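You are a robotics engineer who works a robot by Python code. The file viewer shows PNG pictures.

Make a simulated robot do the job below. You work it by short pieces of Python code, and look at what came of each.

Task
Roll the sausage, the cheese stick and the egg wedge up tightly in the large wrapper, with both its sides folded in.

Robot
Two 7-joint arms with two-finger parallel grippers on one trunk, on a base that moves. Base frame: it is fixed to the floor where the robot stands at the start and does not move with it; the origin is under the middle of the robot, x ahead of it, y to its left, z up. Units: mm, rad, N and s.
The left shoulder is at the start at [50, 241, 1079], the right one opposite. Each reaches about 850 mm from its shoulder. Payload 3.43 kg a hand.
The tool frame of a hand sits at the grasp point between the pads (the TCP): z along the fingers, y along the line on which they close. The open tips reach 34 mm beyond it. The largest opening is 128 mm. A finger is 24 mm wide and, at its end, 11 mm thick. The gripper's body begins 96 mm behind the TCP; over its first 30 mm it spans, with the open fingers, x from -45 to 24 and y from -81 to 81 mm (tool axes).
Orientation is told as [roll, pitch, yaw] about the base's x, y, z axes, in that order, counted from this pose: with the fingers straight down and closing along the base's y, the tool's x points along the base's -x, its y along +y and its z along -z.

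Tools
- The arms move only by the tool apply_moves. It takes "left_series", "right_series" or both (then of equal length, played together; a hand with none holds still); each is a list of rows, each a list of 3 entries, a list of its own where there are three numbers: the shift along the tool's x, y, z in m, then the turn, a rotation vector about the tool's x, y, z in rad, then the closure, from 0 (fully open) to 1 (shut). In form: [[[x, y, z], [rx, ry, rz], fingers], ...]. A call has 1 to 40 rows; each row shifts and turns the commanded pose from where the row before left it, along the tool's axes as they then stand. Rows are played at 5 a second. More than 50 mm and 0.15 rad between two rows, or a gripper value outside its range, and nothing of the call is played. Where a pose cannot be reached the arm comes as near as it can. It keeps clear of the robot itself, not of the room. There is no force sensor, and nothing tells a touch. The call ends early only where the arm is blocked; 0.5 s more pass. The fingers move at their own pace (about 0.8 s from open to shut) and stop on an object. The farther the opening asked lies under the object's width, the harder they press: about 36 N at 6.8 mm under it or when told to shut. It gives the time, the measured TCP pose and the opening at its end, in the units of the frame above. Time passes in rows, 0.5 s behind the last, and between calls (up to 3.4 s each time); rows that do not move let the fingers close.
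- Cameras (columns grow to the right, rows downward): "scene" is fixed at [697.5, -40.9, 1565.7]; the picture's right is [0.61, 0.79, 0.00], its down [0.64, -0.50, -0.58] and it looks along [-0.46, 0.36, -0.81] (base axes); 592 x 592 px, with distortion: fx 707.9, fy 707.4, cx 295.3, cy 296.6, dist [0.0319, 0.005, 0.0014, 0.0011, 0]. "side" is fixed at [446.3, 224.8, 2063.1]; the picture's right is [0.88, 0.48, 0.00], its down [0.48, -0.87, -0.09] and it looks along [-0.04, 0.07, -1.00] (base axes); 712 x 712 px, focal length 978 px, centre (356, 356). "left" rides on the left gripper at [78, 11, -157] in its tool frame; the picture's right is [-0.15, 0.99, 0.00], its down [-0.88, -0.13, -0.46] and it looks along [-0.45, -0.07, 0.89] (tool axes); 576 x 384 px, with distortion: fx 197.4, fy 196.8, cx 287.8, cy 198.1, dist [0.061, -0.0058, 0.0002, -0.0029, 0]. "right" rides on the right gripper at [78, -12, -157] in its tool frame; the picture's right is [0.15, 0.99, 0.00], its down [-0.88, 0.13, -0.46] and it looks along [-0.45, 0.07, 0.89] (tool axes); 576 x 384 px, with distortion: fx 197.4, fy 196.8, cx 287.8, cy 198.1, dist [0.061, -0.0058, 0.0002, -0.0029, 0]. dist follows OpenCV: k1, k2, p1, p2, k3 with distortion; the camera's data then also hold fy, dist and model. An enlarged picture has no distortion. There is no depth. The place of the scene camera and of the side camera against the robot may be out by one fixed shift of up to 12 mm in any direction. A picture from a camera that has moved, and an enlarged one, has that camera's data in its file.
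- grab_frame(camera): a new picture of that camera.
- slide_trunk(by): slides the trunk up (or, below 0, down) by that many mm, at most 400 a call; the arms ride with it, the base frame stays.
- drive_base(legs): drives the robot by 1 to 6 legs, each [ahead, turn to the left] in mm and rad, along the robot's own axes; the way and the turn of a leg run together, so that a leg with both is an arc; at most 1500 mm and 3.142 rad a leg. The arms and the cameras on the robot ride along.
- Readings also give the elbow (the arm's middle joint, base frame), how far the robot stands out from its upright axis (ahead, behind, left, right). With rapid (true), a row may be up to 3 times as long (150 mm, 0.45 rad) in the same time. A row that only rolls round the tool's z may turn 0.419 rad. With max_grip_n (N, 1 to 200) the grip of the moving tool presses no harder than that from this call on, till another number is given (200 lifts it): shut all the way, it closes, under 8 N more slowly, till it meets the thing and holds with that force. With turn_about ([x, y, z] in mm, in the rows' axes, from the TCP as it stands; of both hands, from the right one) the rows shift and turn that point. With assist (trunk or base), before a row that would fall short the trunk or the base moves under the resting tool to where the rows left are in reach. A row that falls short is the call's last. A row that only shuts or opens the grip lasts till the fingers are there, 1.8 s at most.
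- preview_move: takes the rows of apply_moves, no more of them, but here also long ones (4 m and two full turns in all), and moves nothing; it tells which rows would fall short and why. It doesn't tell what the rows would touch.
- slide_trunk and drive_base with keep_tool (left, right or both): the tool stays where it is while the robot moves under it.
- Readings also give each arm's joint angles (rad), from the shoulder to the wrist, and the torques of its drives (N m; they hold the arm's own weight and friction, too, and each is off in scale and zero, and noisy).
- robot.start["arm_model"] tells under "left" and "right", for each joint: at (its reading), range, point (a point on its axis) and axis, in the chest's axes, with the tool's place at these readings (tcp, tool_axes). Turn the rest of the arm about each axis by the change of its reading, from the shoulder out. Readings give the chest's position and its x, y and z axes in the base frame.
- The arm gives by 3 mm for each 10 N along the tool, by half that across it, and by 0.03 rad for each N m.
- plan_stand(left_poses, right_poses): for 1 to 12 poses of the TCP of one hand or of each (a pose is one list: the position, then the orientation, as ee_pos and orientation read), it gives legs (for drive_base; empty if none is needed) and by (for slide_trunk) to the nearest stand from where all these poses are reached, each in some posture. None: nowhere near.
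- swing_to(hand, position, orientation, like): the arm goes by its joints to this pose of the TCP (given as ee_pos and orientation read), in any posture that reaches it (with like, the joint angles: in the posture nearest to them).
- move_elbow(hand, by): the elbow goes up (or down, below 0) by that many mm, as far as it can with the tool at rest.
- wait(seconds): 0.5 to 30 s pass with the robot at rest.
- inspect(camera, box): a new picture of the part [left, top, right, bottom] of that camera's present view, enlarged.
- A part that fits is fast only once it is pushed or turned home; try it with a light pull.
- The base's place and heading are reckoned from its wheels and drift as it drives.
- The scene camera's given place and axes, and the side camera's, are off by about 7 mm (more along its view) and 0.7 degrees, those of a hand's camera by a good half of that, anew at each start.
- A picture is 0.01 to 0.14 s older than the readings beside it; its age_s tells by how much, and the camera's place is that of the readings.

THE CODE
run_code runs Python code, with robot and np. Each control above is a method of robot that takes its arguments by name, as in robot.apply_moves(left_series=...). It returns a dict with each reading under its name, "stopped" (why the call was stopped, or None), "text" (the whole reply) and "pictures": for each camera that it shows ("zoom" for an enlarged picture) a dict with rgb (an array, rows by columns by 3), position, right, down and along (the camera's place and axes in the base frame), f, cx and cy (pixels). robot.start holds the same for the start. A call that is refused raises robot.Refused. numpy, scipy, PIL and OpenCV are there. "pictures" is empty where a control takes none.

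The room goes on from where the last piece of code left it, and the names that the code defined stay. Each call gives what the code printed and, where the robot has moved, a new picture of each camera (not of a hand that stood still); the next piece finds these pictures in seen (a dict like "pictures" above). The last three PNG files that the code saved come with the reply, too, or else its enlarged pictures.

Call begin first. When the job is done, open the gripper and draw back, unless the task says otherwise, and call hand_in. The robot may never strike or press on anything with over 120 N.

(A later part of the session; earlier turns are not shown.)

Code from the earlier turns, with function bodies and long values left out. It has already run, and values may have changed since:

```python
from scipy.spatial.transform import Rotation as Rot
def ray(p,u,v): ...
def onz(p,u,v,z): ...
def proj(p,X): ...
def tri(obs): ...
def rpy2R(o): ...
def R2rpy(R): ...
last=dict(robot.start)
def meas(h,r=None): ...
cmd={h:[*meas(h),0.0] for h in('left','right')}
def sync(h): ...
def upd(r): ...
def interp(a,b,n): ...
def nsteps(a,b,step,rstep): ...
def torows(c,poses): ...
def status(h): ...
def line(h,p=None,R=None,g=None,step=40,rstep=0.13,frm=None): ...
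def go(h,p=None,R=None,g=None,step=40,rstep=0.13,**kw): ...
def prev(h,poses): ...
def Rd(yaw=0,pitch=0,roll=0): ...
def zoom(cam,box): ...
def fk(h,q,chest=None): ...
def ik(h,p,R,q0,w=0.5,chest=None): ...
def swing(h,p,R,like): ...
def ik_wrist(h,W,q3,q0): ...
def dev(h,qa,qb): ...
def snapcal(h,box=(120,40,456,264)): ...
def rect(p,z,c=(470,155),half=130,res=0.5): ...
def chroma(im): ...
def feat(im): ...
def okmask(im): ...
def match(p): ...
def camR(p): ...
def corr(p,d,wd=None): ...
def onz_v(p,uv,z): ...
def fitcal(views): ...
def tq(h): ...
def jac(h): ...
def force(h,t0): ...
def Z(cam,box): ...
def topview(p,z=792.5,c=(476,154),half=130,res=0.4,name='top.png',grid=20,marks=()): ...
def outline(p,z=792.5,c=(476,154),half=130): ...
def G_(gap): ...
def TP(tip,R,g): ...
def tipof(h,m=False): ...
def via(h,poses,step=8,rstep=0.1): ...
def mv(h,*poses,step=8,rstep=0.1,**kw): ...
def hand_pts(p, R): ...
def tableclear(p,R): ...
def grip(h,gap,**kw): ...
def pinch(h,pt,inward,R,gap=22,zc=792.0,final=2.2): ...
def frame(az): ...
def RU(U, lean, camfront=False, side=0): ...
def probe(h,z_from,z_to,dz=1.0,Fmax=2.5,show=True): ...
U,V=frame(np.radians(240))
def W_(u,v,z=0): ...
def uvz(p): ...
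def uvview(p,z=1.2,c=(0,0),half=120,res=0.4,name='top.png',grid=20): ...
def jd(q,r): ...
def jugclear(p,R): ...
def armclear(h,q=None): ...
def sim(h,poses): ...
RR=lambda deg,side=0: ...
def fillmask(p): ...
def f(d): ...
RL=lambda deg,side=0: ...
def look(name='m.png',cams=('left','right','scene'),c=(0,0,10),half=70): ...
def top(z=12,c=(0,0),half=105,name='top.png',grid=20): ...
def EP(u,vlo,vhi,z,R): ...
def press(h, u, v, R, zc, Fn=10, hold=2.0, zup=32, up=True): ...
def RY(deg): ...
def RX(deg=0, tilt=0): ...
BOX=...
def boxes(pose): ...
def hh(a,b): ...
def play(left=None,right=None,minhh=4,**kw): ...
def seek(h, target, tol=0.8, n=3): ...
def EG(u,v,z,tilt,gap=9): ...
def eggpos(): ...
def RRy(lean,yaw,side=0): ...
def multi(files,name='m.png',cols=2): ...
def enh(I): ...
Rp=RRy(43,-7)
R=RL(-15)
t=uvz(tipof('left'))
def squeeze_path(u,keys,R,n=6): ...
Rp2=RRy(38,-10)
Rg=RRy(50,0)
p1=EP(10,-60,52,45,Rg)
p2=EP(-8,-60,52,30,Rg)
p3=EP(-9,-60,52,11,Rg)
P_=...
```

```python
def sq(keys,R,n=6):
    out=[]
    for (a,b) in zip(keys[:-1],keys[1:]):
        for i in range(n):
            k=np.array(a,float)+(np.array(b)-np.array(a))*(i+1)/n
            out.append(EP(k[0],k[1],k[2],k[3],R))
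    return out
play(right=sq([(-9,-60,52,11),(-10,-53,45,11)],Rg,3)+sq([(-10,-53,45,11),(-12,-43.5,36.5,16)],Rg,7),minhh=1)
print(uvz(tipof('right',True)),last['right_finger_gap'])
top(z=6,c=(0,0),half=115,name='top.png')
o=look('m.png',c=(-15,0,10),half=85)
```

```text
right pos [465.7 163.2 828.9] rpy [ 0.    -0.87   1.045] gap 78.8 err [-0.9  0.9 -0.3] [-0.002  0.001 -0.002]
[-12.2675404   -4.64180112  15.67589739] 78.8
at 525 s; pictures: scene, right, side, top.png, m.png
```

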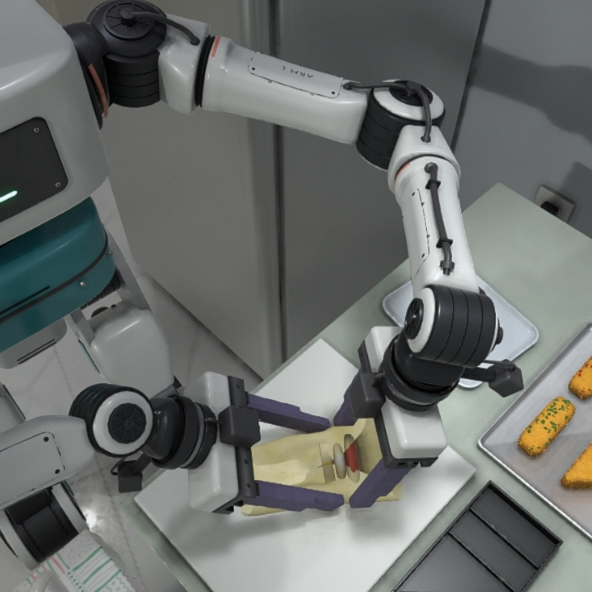

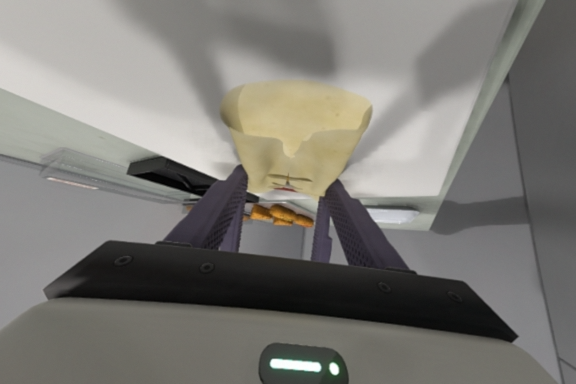

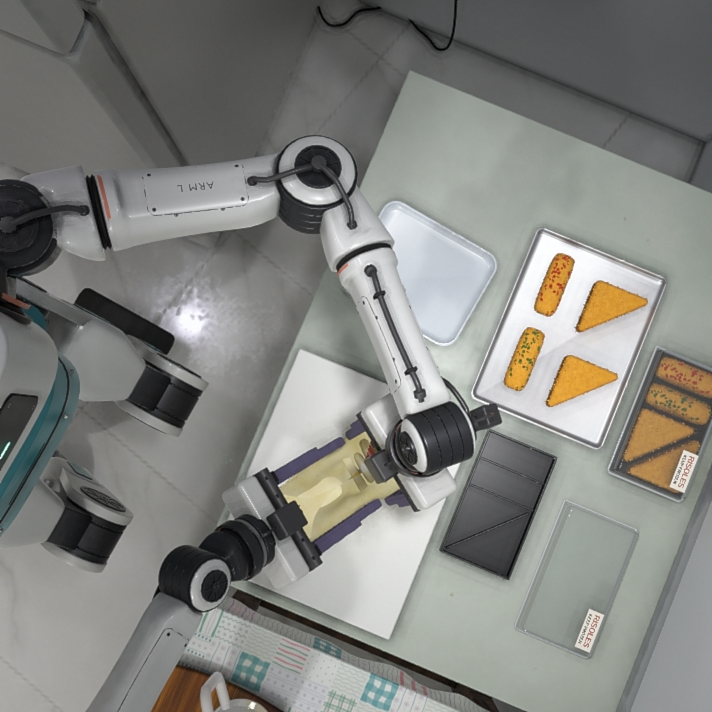

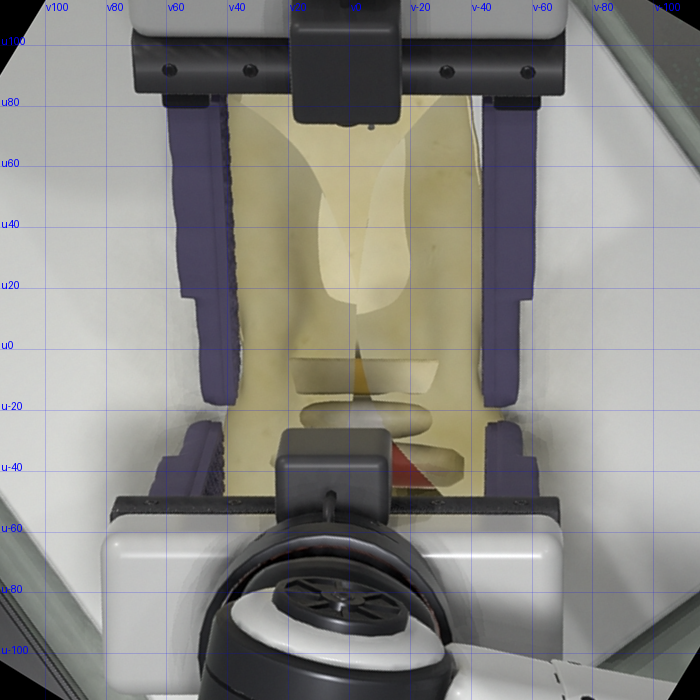

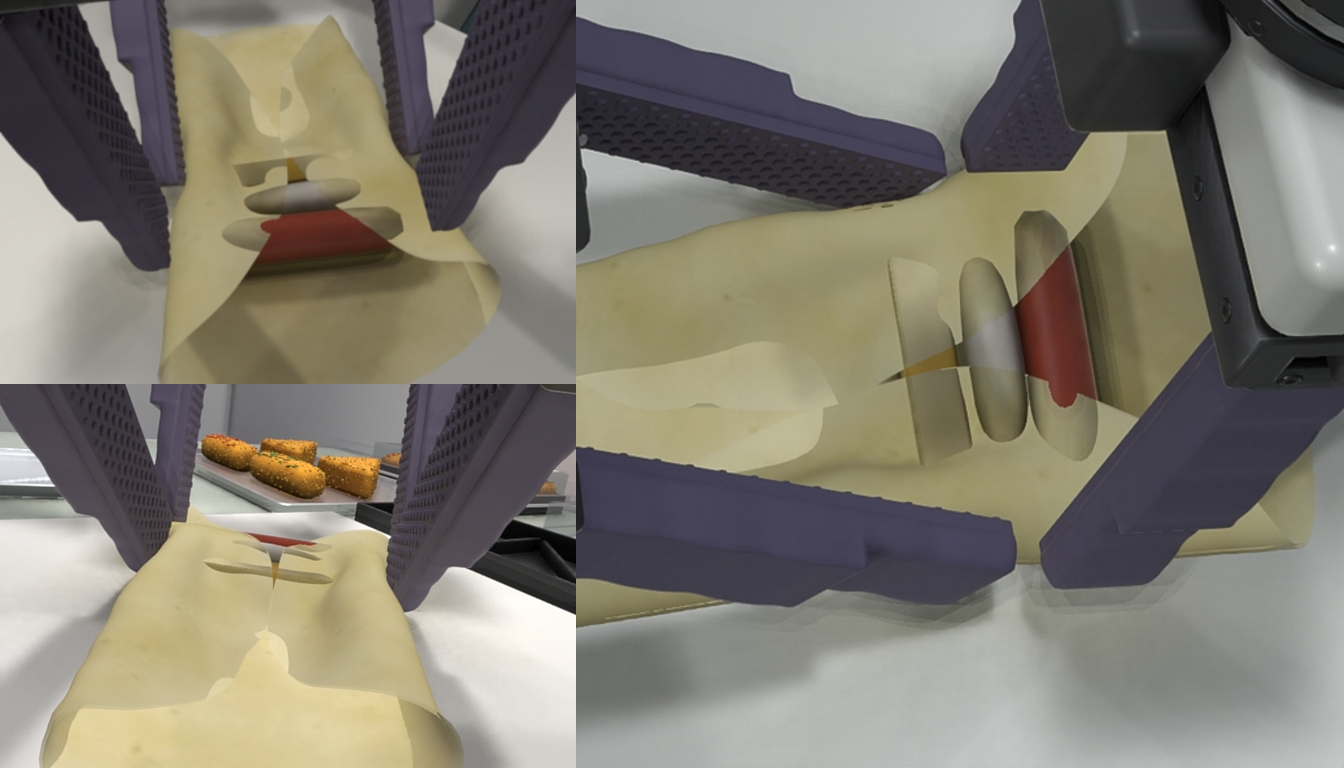

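```python
play(right=[EP(-12,-38.5,30.5,15,Rg)]*6,max_grip_n=6,minhh=1)
print(last['right_finger_gap'])
R=cmd['left'][1]
play(left=sq([(-35.3,-44.5,40,20),(-36,-50,46,24),(-42,-52,48,45)],R,4),minhh=1,quiet=True,max_grip_n=200)
mv('left',TP(W_(-85,0,60),RL(-40),G_(128)),step=15,quiet=True)
print(last['right_finger_gap'])
top(z=6,c=(0,0),half=115,name='top.png')
o=look('m.png',c=(-35,0,10),half=85)
```

```text
right pos [465.7 163.5 827.9] rpy [ 0.001 -0.87   1.045] gap 70.0 err [-0.4  0.9 -0.3] [-0.002  0.002 -0.001]
70.0
70.1
at 531 s; pictures: scene, right, left, side, top.png, m.png
```

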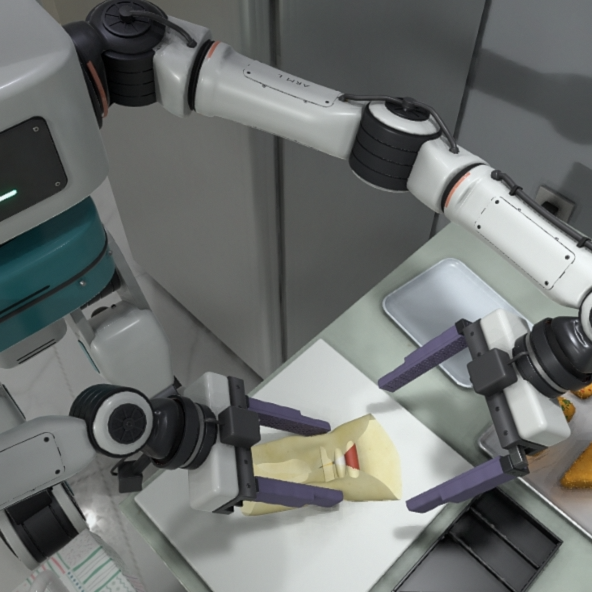

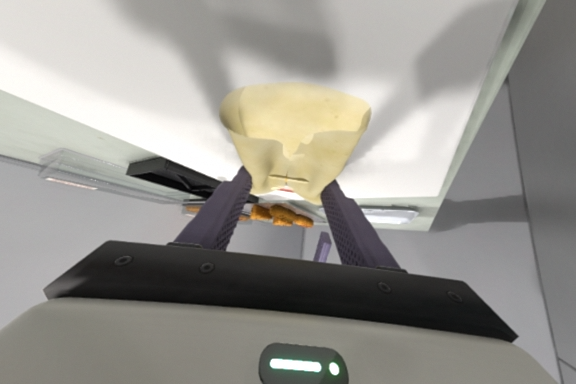

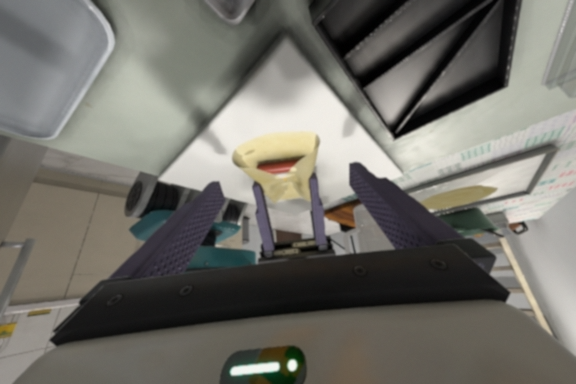

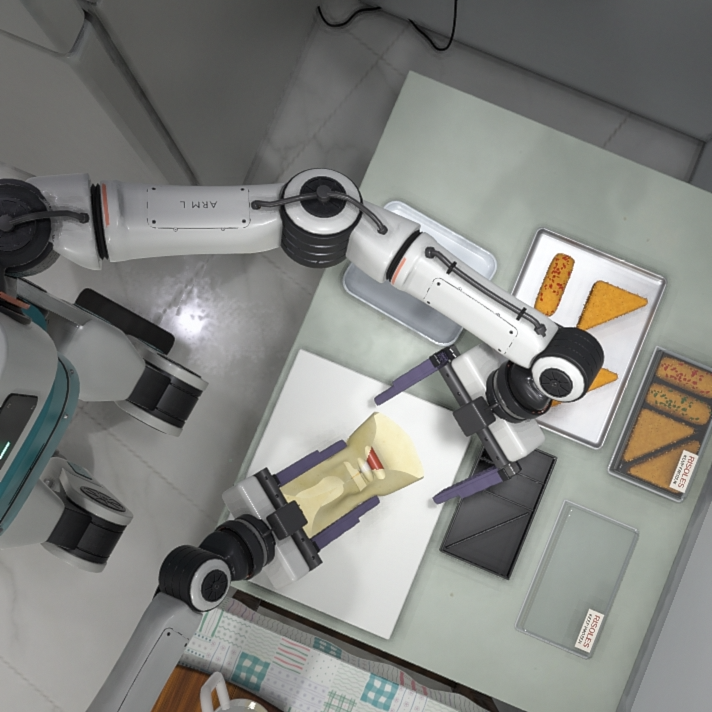

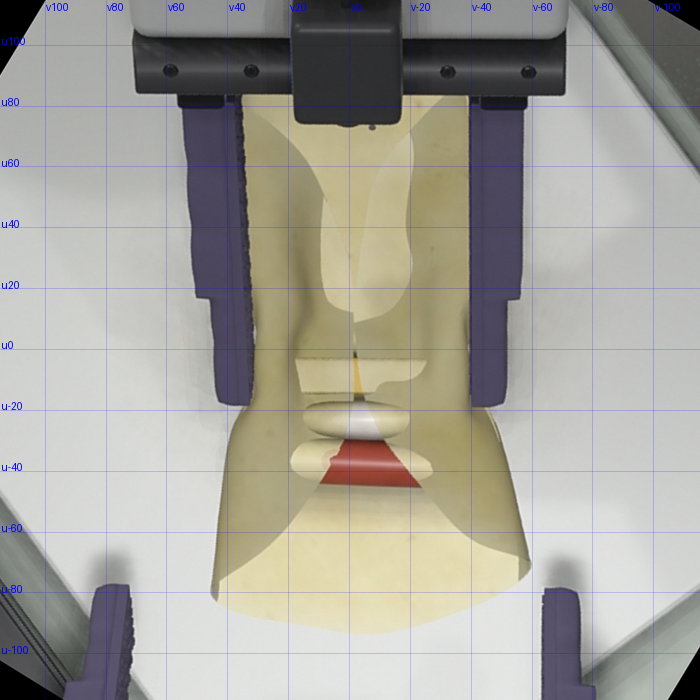

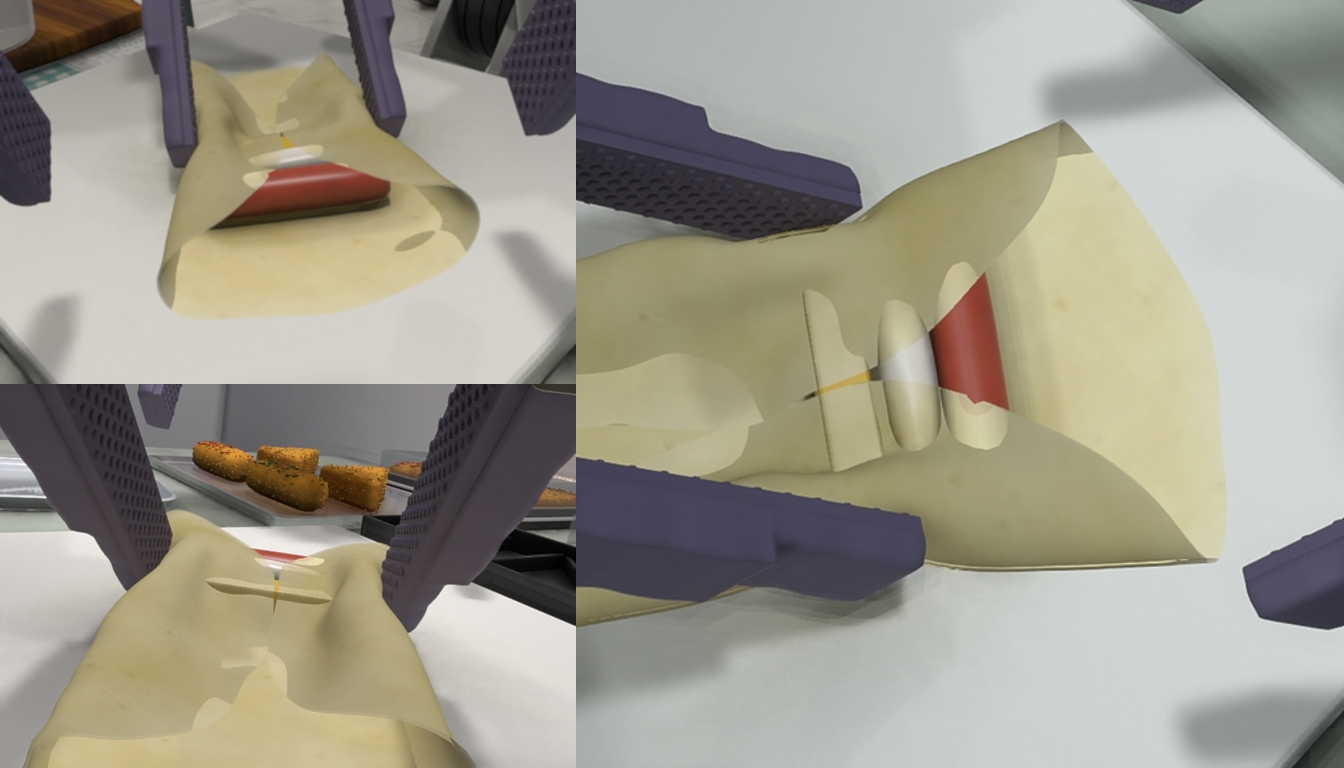

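```python
R=RL(-10)
mv('left',TP(W_(-63,-74,40),R,1),step=14,quiet=True);grip('left',0)
mv('left',TP(W_(-63,-74,6),R,1),step=5,quiet=True)
print(uvz(tipof('left',True)))
mv('left',TP(W_(-63,-69,6),R,1),TP(W_(-63,-61,13),R,1),TP(W_(-63,-52,18),R,1),TP(W_(-63,-44,18.5),R,1),step=2.5,quiet=True)
print(uvz(tipof('left',True)))
o=look('m.png',c=(-50,-20,10),half=70)
```

```text
left gap 0.0
[-64.07250569 -73.61938026   3.81341149]
[-64.62880347 -43.52430893  17.21354543]
at 538 s; pictures: scene, left, side, m.png
```

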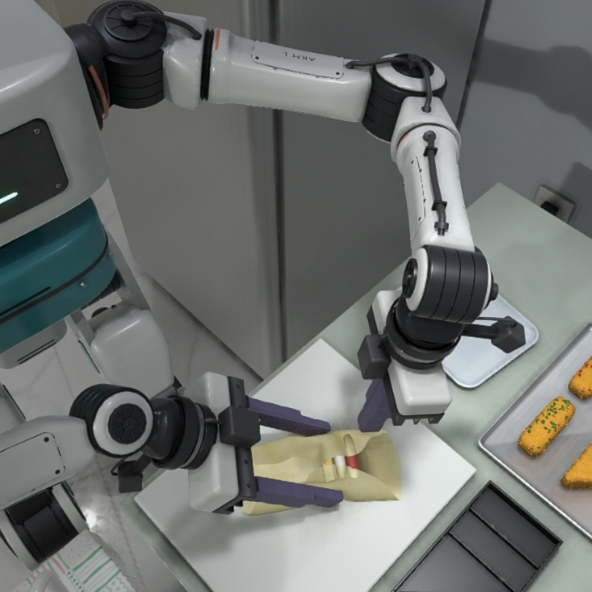

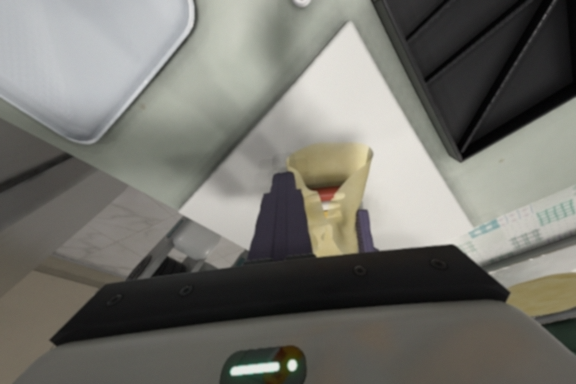

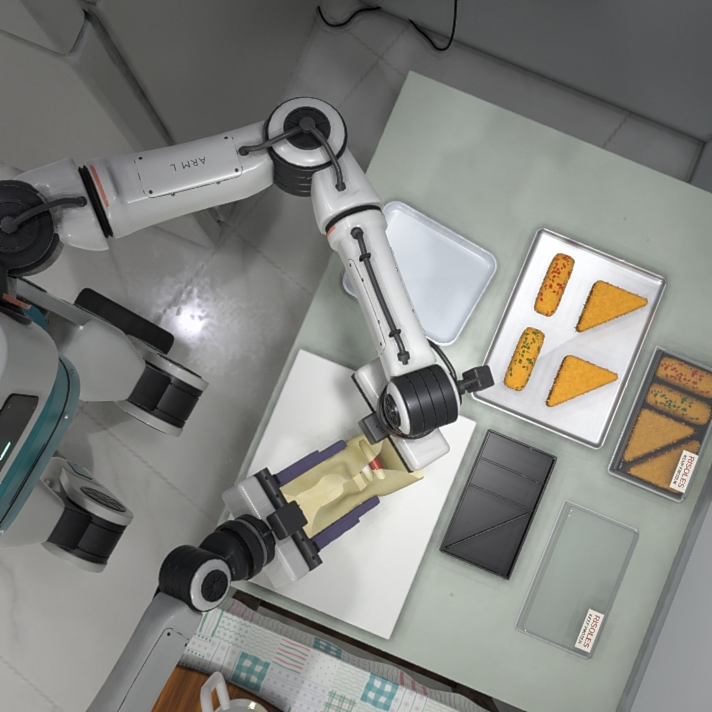

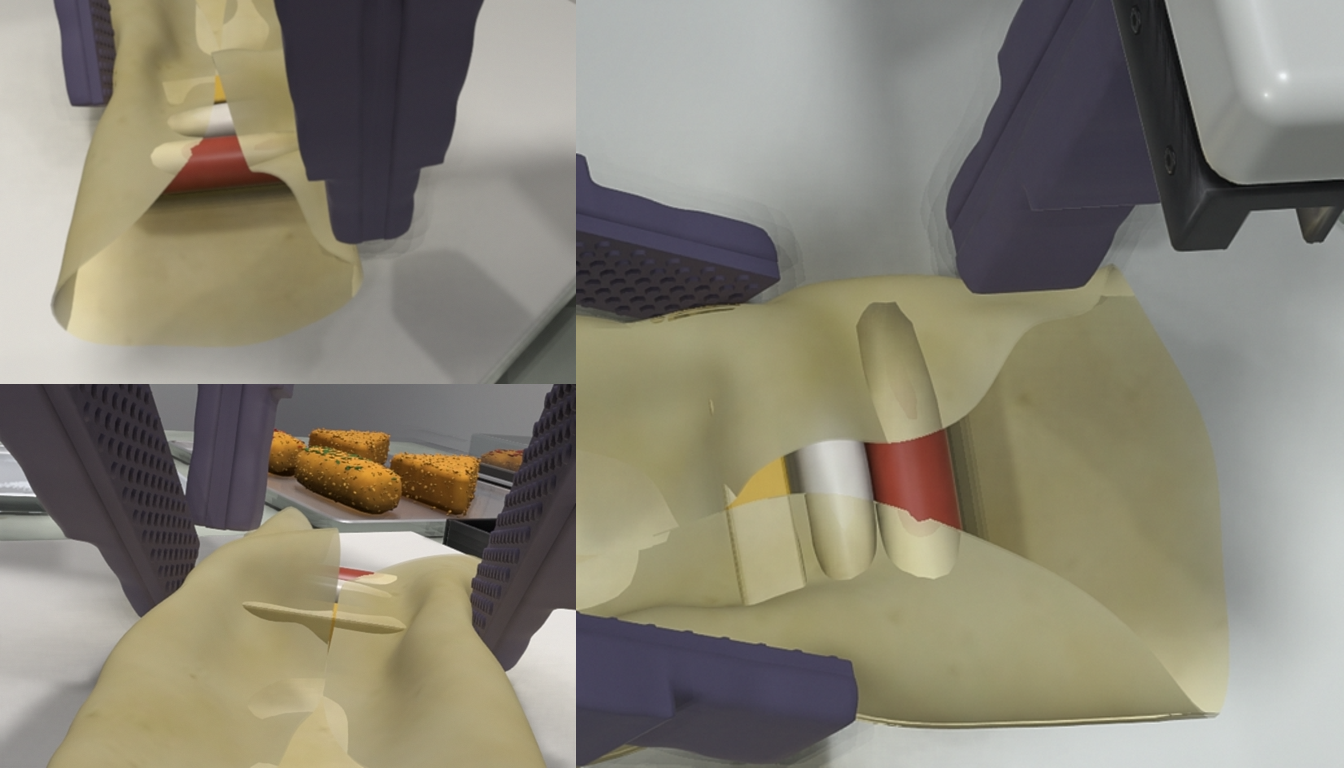

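```python
mv('left',TP(W_(-63,-38,17),R,1),TP(W_(-63,-34,13),R,1),step=2.5,quiet=True)
o=look('m0.png',cams=('left','scene'),c=(-50,-20,10),half=70)
t0=tq('left')
mv('left',TP(W_(-63,-33,8),R,1),TP(W_(-63,-33,3.5),R,1),step=2,quiet=True)
print(uvz(tipof('left',True)),force('left',t0))
upd(robot.wait(seconds=2.5))
o=look('m.png',c=(-50,-20,10),half=70)
```

```text
[-63.94565432 -32.40487613   4.31339474] [-0.35330008  0.42629223 -2.23434728]
at 543 s; pictures: scene, left, side, m0.png, m.png
```

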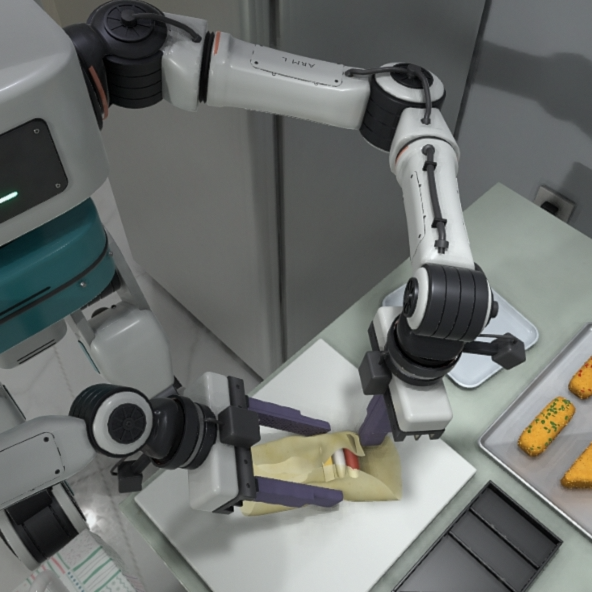

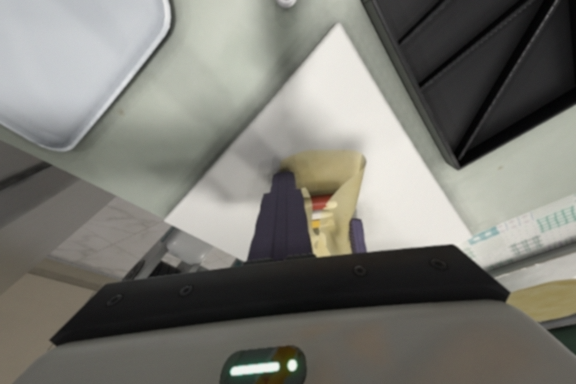

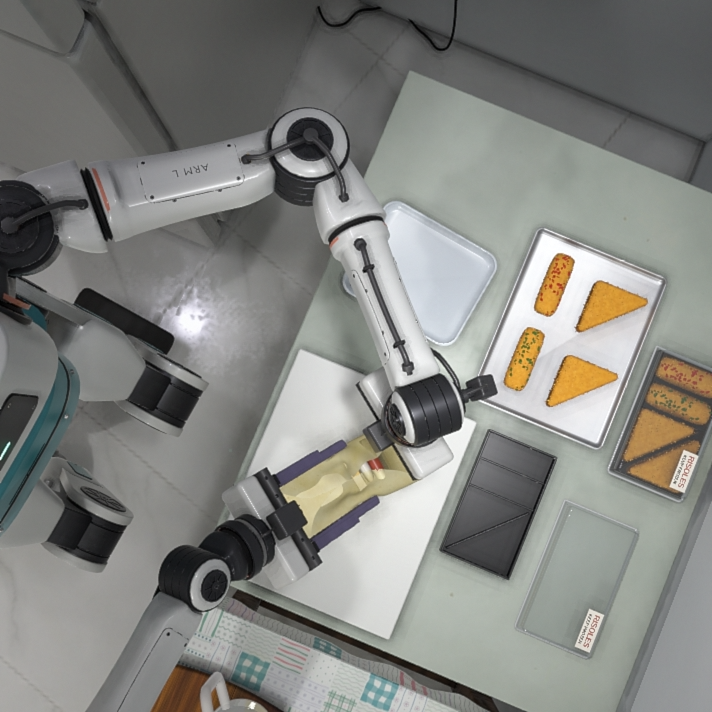

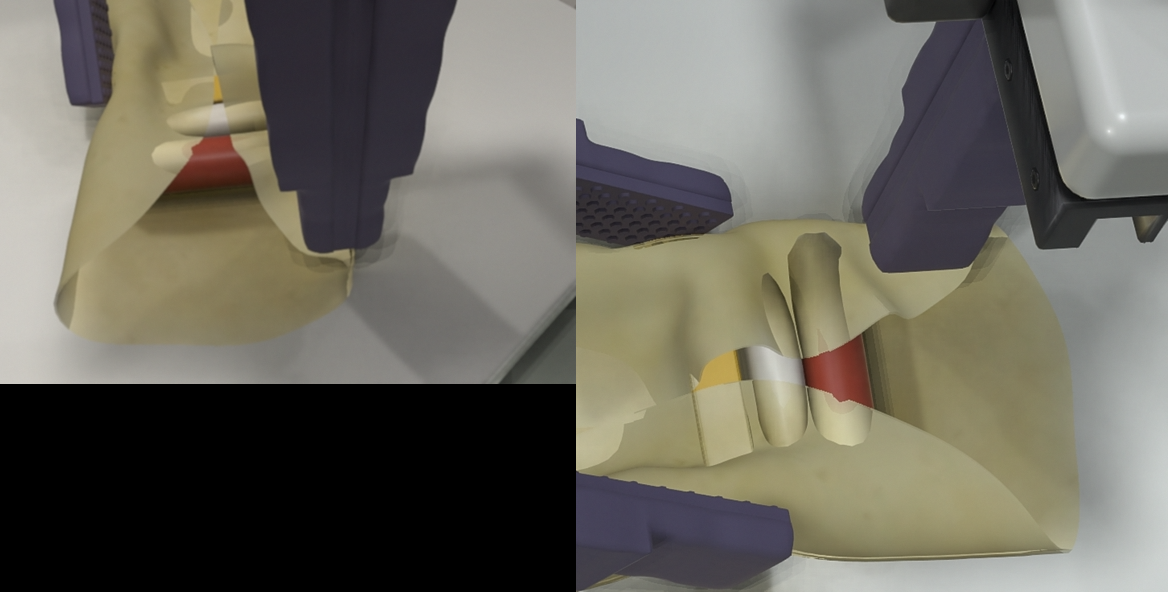

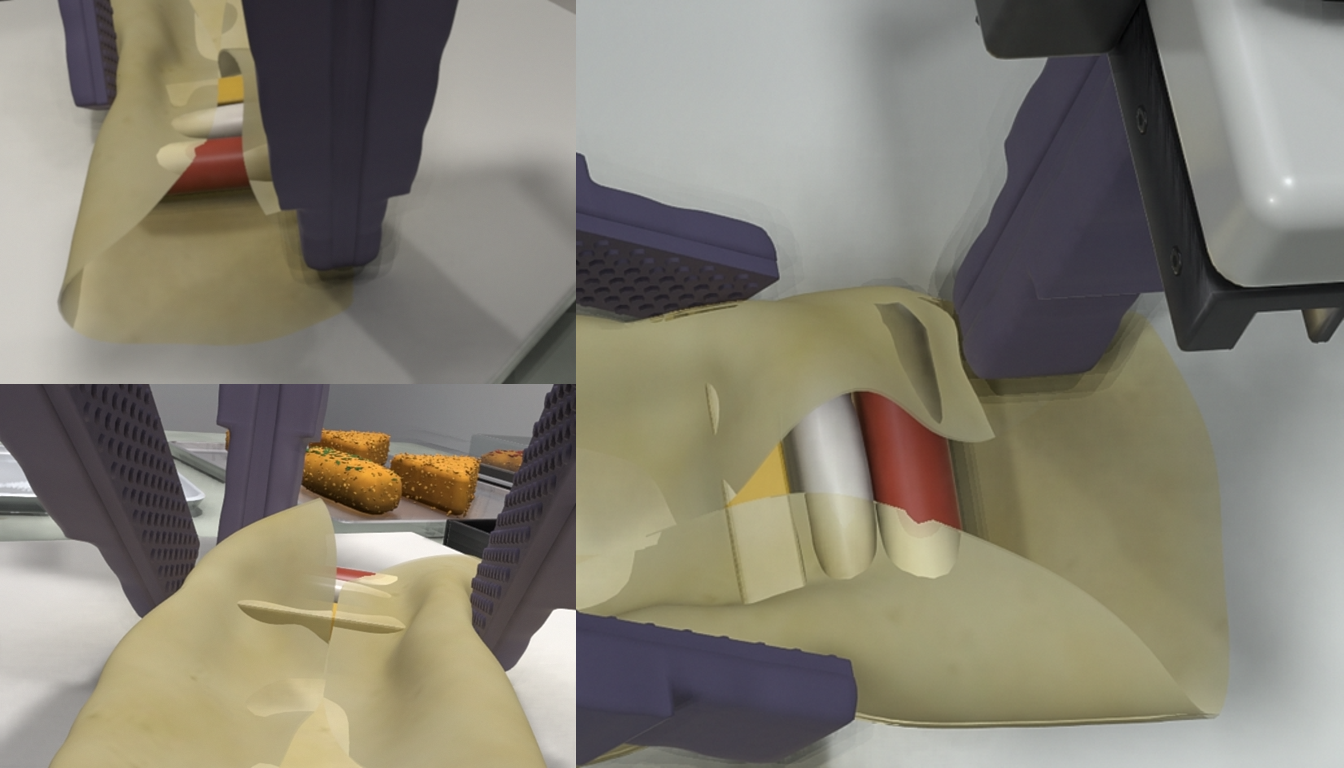

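```python
mv('left',TP(W_(-63,-33,1.8),R,1),step=2,quiet=True)
print(uvz(tipof('left',True)),force('left',t0))
upd(robot.wait(seconds=1.5))
mv('left',TP(W_(-64,-33,14),R,1),TP(W_(-70,-33,40),R,1),step=3,quiet=True)
mv('left',TP(W_(-100,0,55),RL(-35),1),step=14,quiet=True)
top(z=6,c=(-20,0),half=90,name='top.png')
o=look('m.png',c=(-45,0,10),half=75)
```

```text
[-63.97603628 -32.26803211   4.20168934] [ 0.91605492  0.73031504 -5.48506877]
at 550 s; pictures: scene, left, side, top.png, m.png
```

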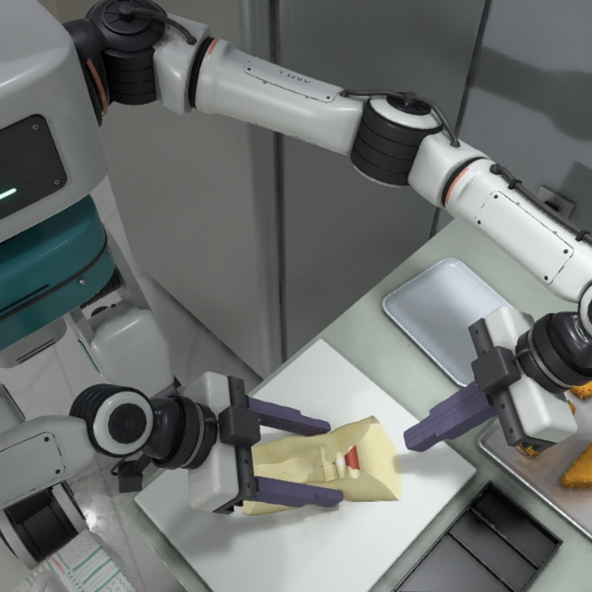

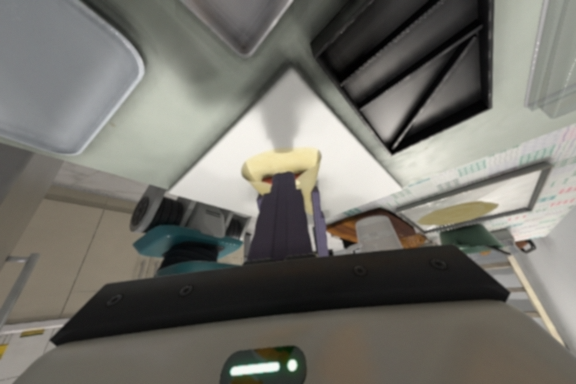

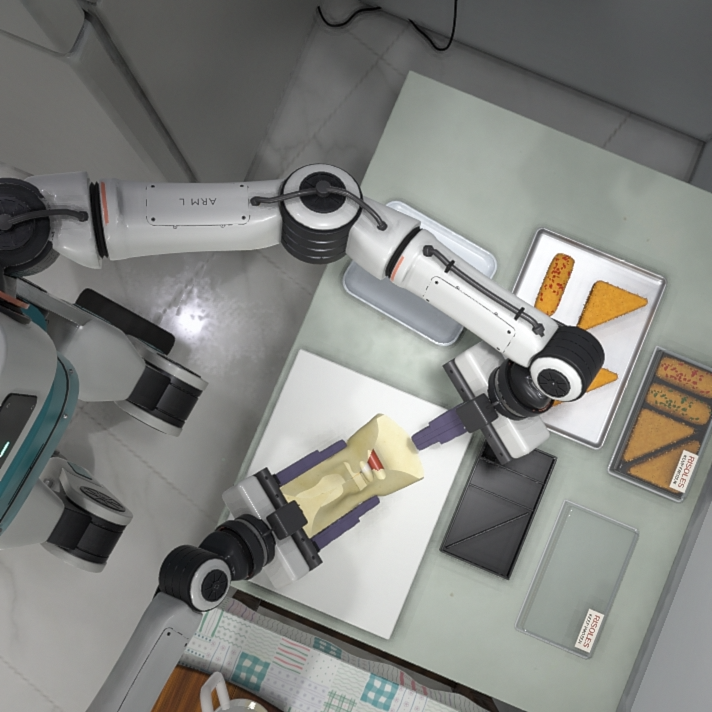

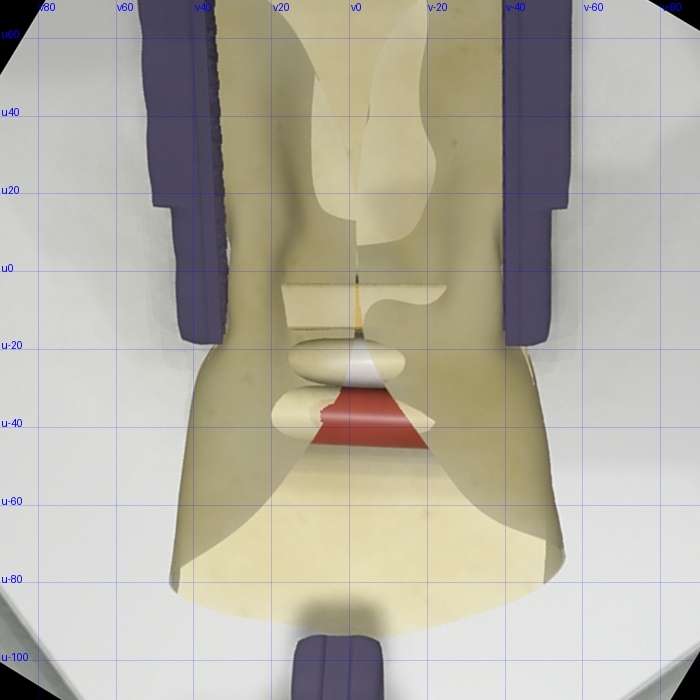

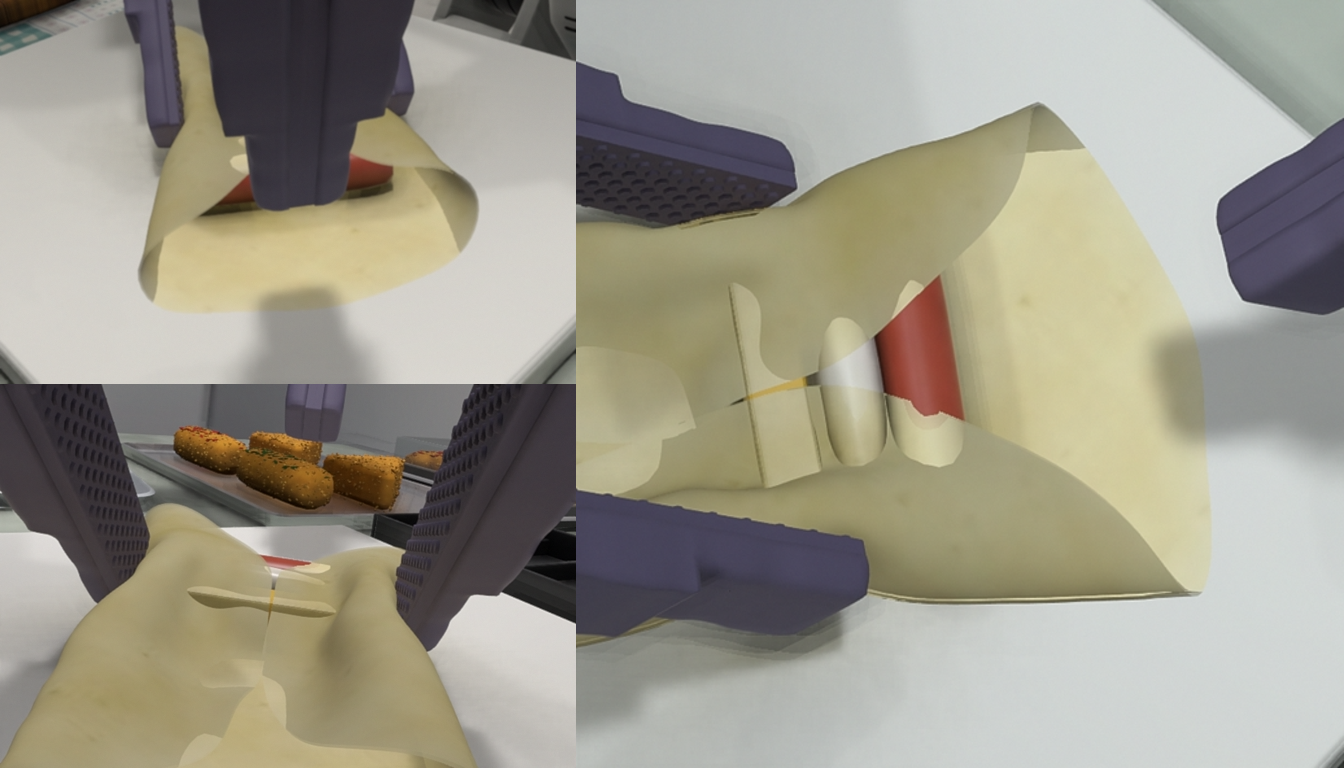

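```python
print(BOX)
def RN(lean,camplus=True,side=0):
    # closing along U; lean>0: body toward +U; camera on +V side if camplus
    a=np.radians(lean);z=-np.cos(a)*np.array([0,0,1.])-np.sin(a)*U
    x=V if camplus else -V
    R=np.stack([x,np.cross(z,x),z],1)
    return Rot.from_rotvec(U*np.radians(side)).as_matrix()@R
for cp in (True,False):
    for lean,tip in ((0,(-75,-4,4)),(-10,(-45,-4,22)),(-15,(-25,-4,34)),(0,(-20,-4,33))):
        P_=TP(W_(*tip),RN(lean,cp),G_(3))
        ps=via('left',[P_])
        print(cp,lean,tip,round(hh(P_,cmd['right'])),sim('left',ps))
print(last['left_joint angles'])
```

```text
[((-12, -1, -96), (12, 1, 34), 'f'), ((-45, -81, -165), (24, 81, -96), 'b'), ((-98, -26, -160), (-45, 26, -102), 'k'), ((55, -32, -190), (105, 32, -138), 'c'), ((-50, -50, -300), (50, 50, -165), 'w')]
True 0 (-75, -4, 4) 23 (303, array([ 1.35,  0.75, -1.29,  1.57,  1.41, -1.69, -2.88]), 0.0, array([ 286.,  437., 1032.]))
True -10 (-45, -4, 22) 19 (322, array([ 1.32,  0.74, -1.19,  1.53,  1.54, -1.72, -2.91]), 0.0, array([ 286.,  436., 1026.]))
True -15 (-25, -4, 34) 10 (327, array([ 1.3 ,  0.73, -1.14,  1.52,  1.61, -1.74, -2.9 ]), 0.0, array([ 286.,  435., 1023.]))
True 0 (-20, -4, 33) 0 (266, array([ 1.38,  0.69, -1.27,  1.69,  1.44, -1.77, -2.7 ]), 0.0, array([ 298.,  423., 1039.]))
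False 0 (-75, -4, 4) 23 (303, array([ 1.35,  0.75, -1.3 ,  1.57,  1.41, -1.69,  0.26]), 0.0, array([ 286.,  437., 1033.]))
False -10 (-45, -4, 22) 19 (322, array([ 1.37,  0.76, -1.28,  1.53,  1.59, -1.68,  0.23]), 0.0, array([ 285.,  439., 1039.]))
False -15 (-25, -4, 34) 10 (327, array([ 1.38,  0.76, -1.27,  1.52,  1.68, -1.67,  0.24]), 0.0, array([ 286.,  439., 1041.]))
False 0 (-20, -4, 33) 0 (266, array([ 1.4 ,  0.69, -1.3 ,  1.69,  1.46, -1.75,  0.44]), 0.0, array([ 298.,  424., 1044.]))
[1.37, 0.639, -1.131, 0.817, 1.826, -1.897, -1.843]
at 550 s; pictures: none, as the robot has not moved
```

```python
R=RN(0,False)
mv('left',TP(W_(-90,-4,55),RL(-10),G_(27)),TP(W_(-77,-4,45),R,G_(27)),step=12,rstep=0.13,quiet=True)
print(uvz(tipof('left',True)))
pinch('left',W_(-63,-4,0)[:2],U[:2],R,gap=27,zc=792.0,final=2.0)
print(last['left_finger_gap'],uvz(tipof('left',True)))
o=look('m.png',c=(-45,0,10),half=70)
```

```text
[-79.40002606  -4.79676848  44.100136  ]
left gap 27.2
left pos [511.5 241.  827.2] rpy [ 0.003  0.003 -0.527] gap 27.2 err [0.1 0.  1.2] [ 0.004  0.001 -0.003]
F [ 1.6 -1.2 -3.8]
left pos [505.8 230.  826.9] rpy [ 0.004 -0.003 -0.525] gap 2.5 err [ 0.6 -0.2  0.9] [ 0.002 -0.005 -0.001]
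2.5 [-64.31677284  -3.26910105   1.600425  ]
at 558 s; pictures: scene, left, side, m.png
```

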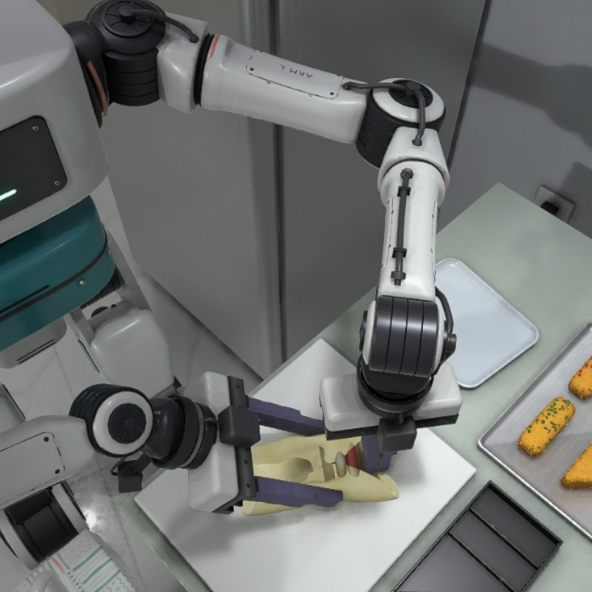

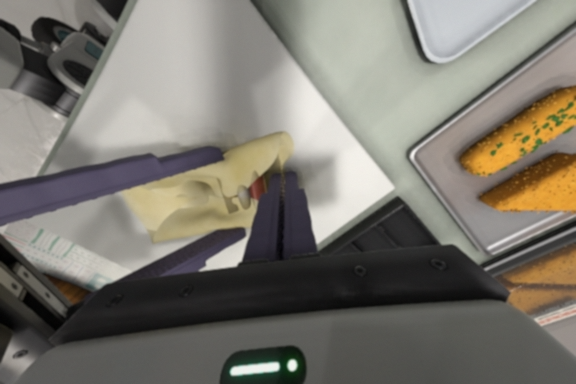

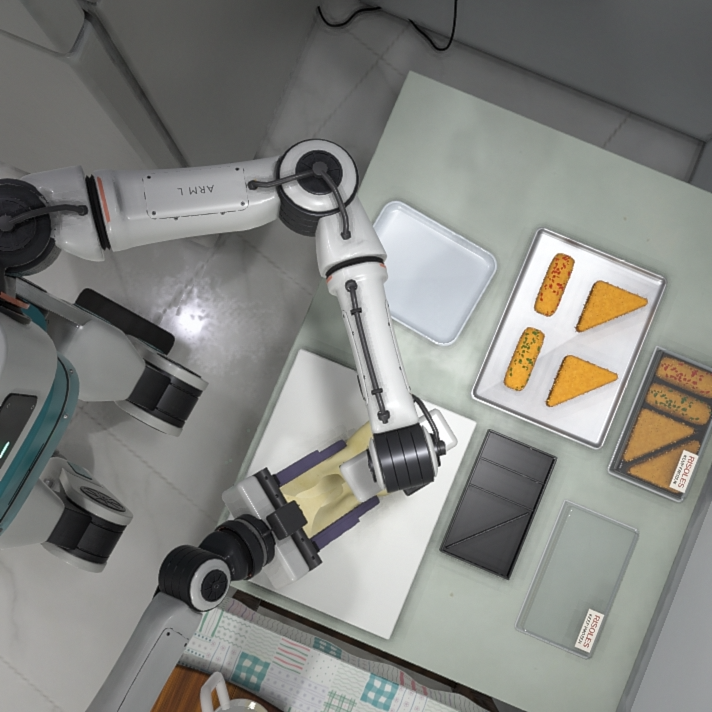

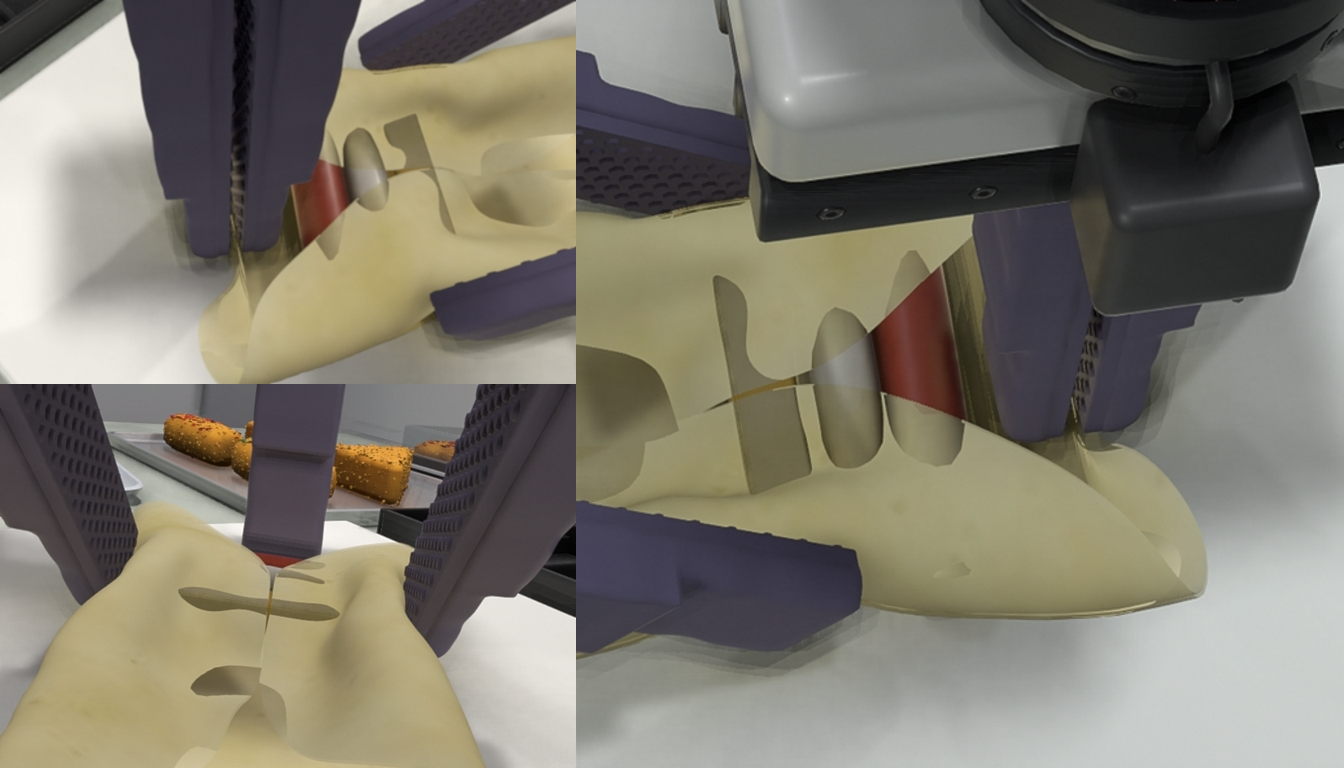

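```python
g=cmd['left'][2]
mv('left',TP(W_(-62,-4,12),RN(-5,False),g),TP(W_(-56,-4,23),RN(-12,False),g),TP(W_(-48,-4,31),RN(-18,False),g),step=3,quiet=True)
print(last['left_finger_gap'],uvz(tipof('left',True)))
o=look('m.png',c=(-30,0,15),half=70)
```

```text
2.5 [-48.68999182  -4.77151879  29.64146736]
at 560 s; pictures: scene, left, side, m.png
```

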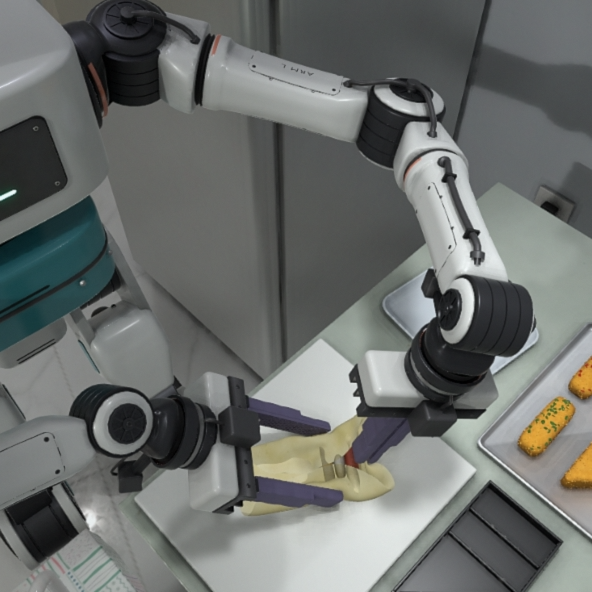

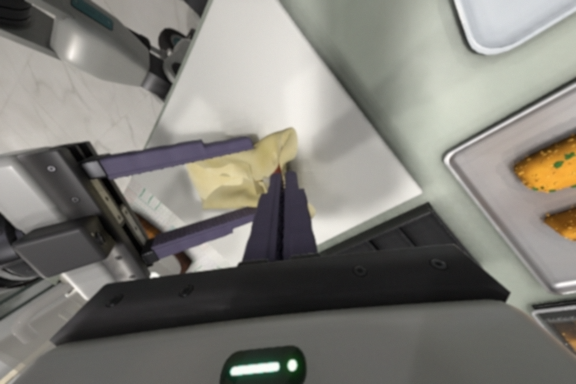

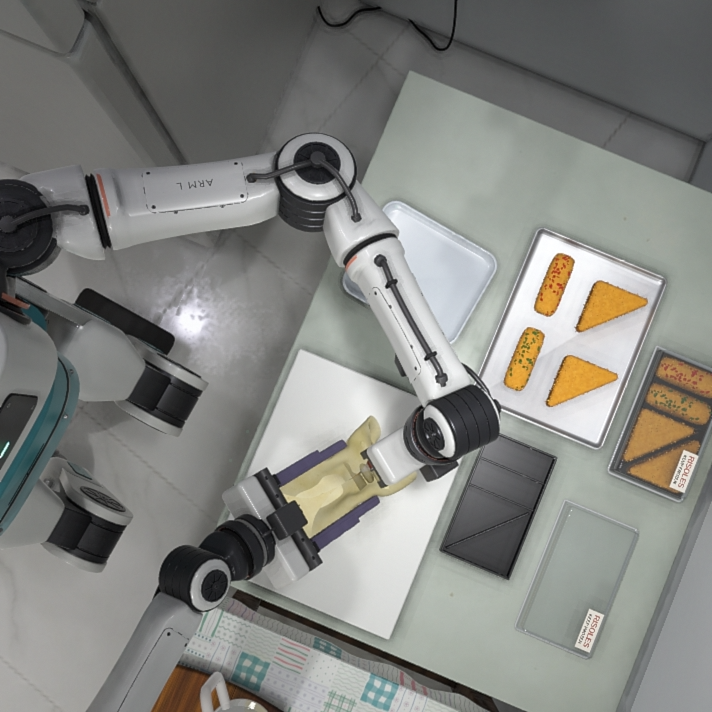

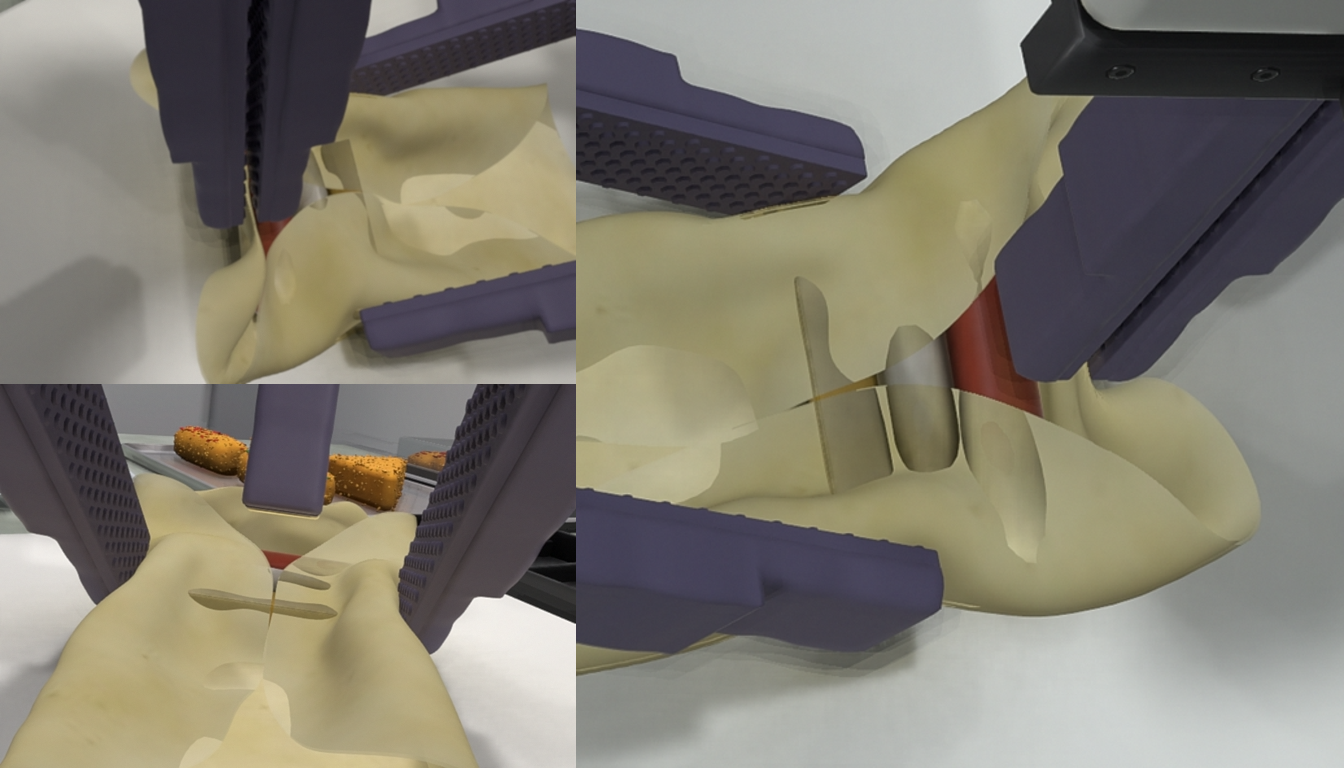

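```python
mv('left',TP(W_(-40,-4,35.5),RN(-20,False),g),TP(W_(-31,-4,37.5),RN(-22,False),g),step=2.5,quiet=True)
print(last['left_finger_gap'],uvz(tipof('left',True)),last['right_finger_gap'])
top(z=20,c=(-20,0),half=80,name='top.png')
o=look('m.png',c=(-25,0,18),half=65)
```

```text
2.5 [-32.35515764  -4.25106135  36.58924718] 70.1
at 563 s; pictures: scene, left, side, top.png, m.png
```

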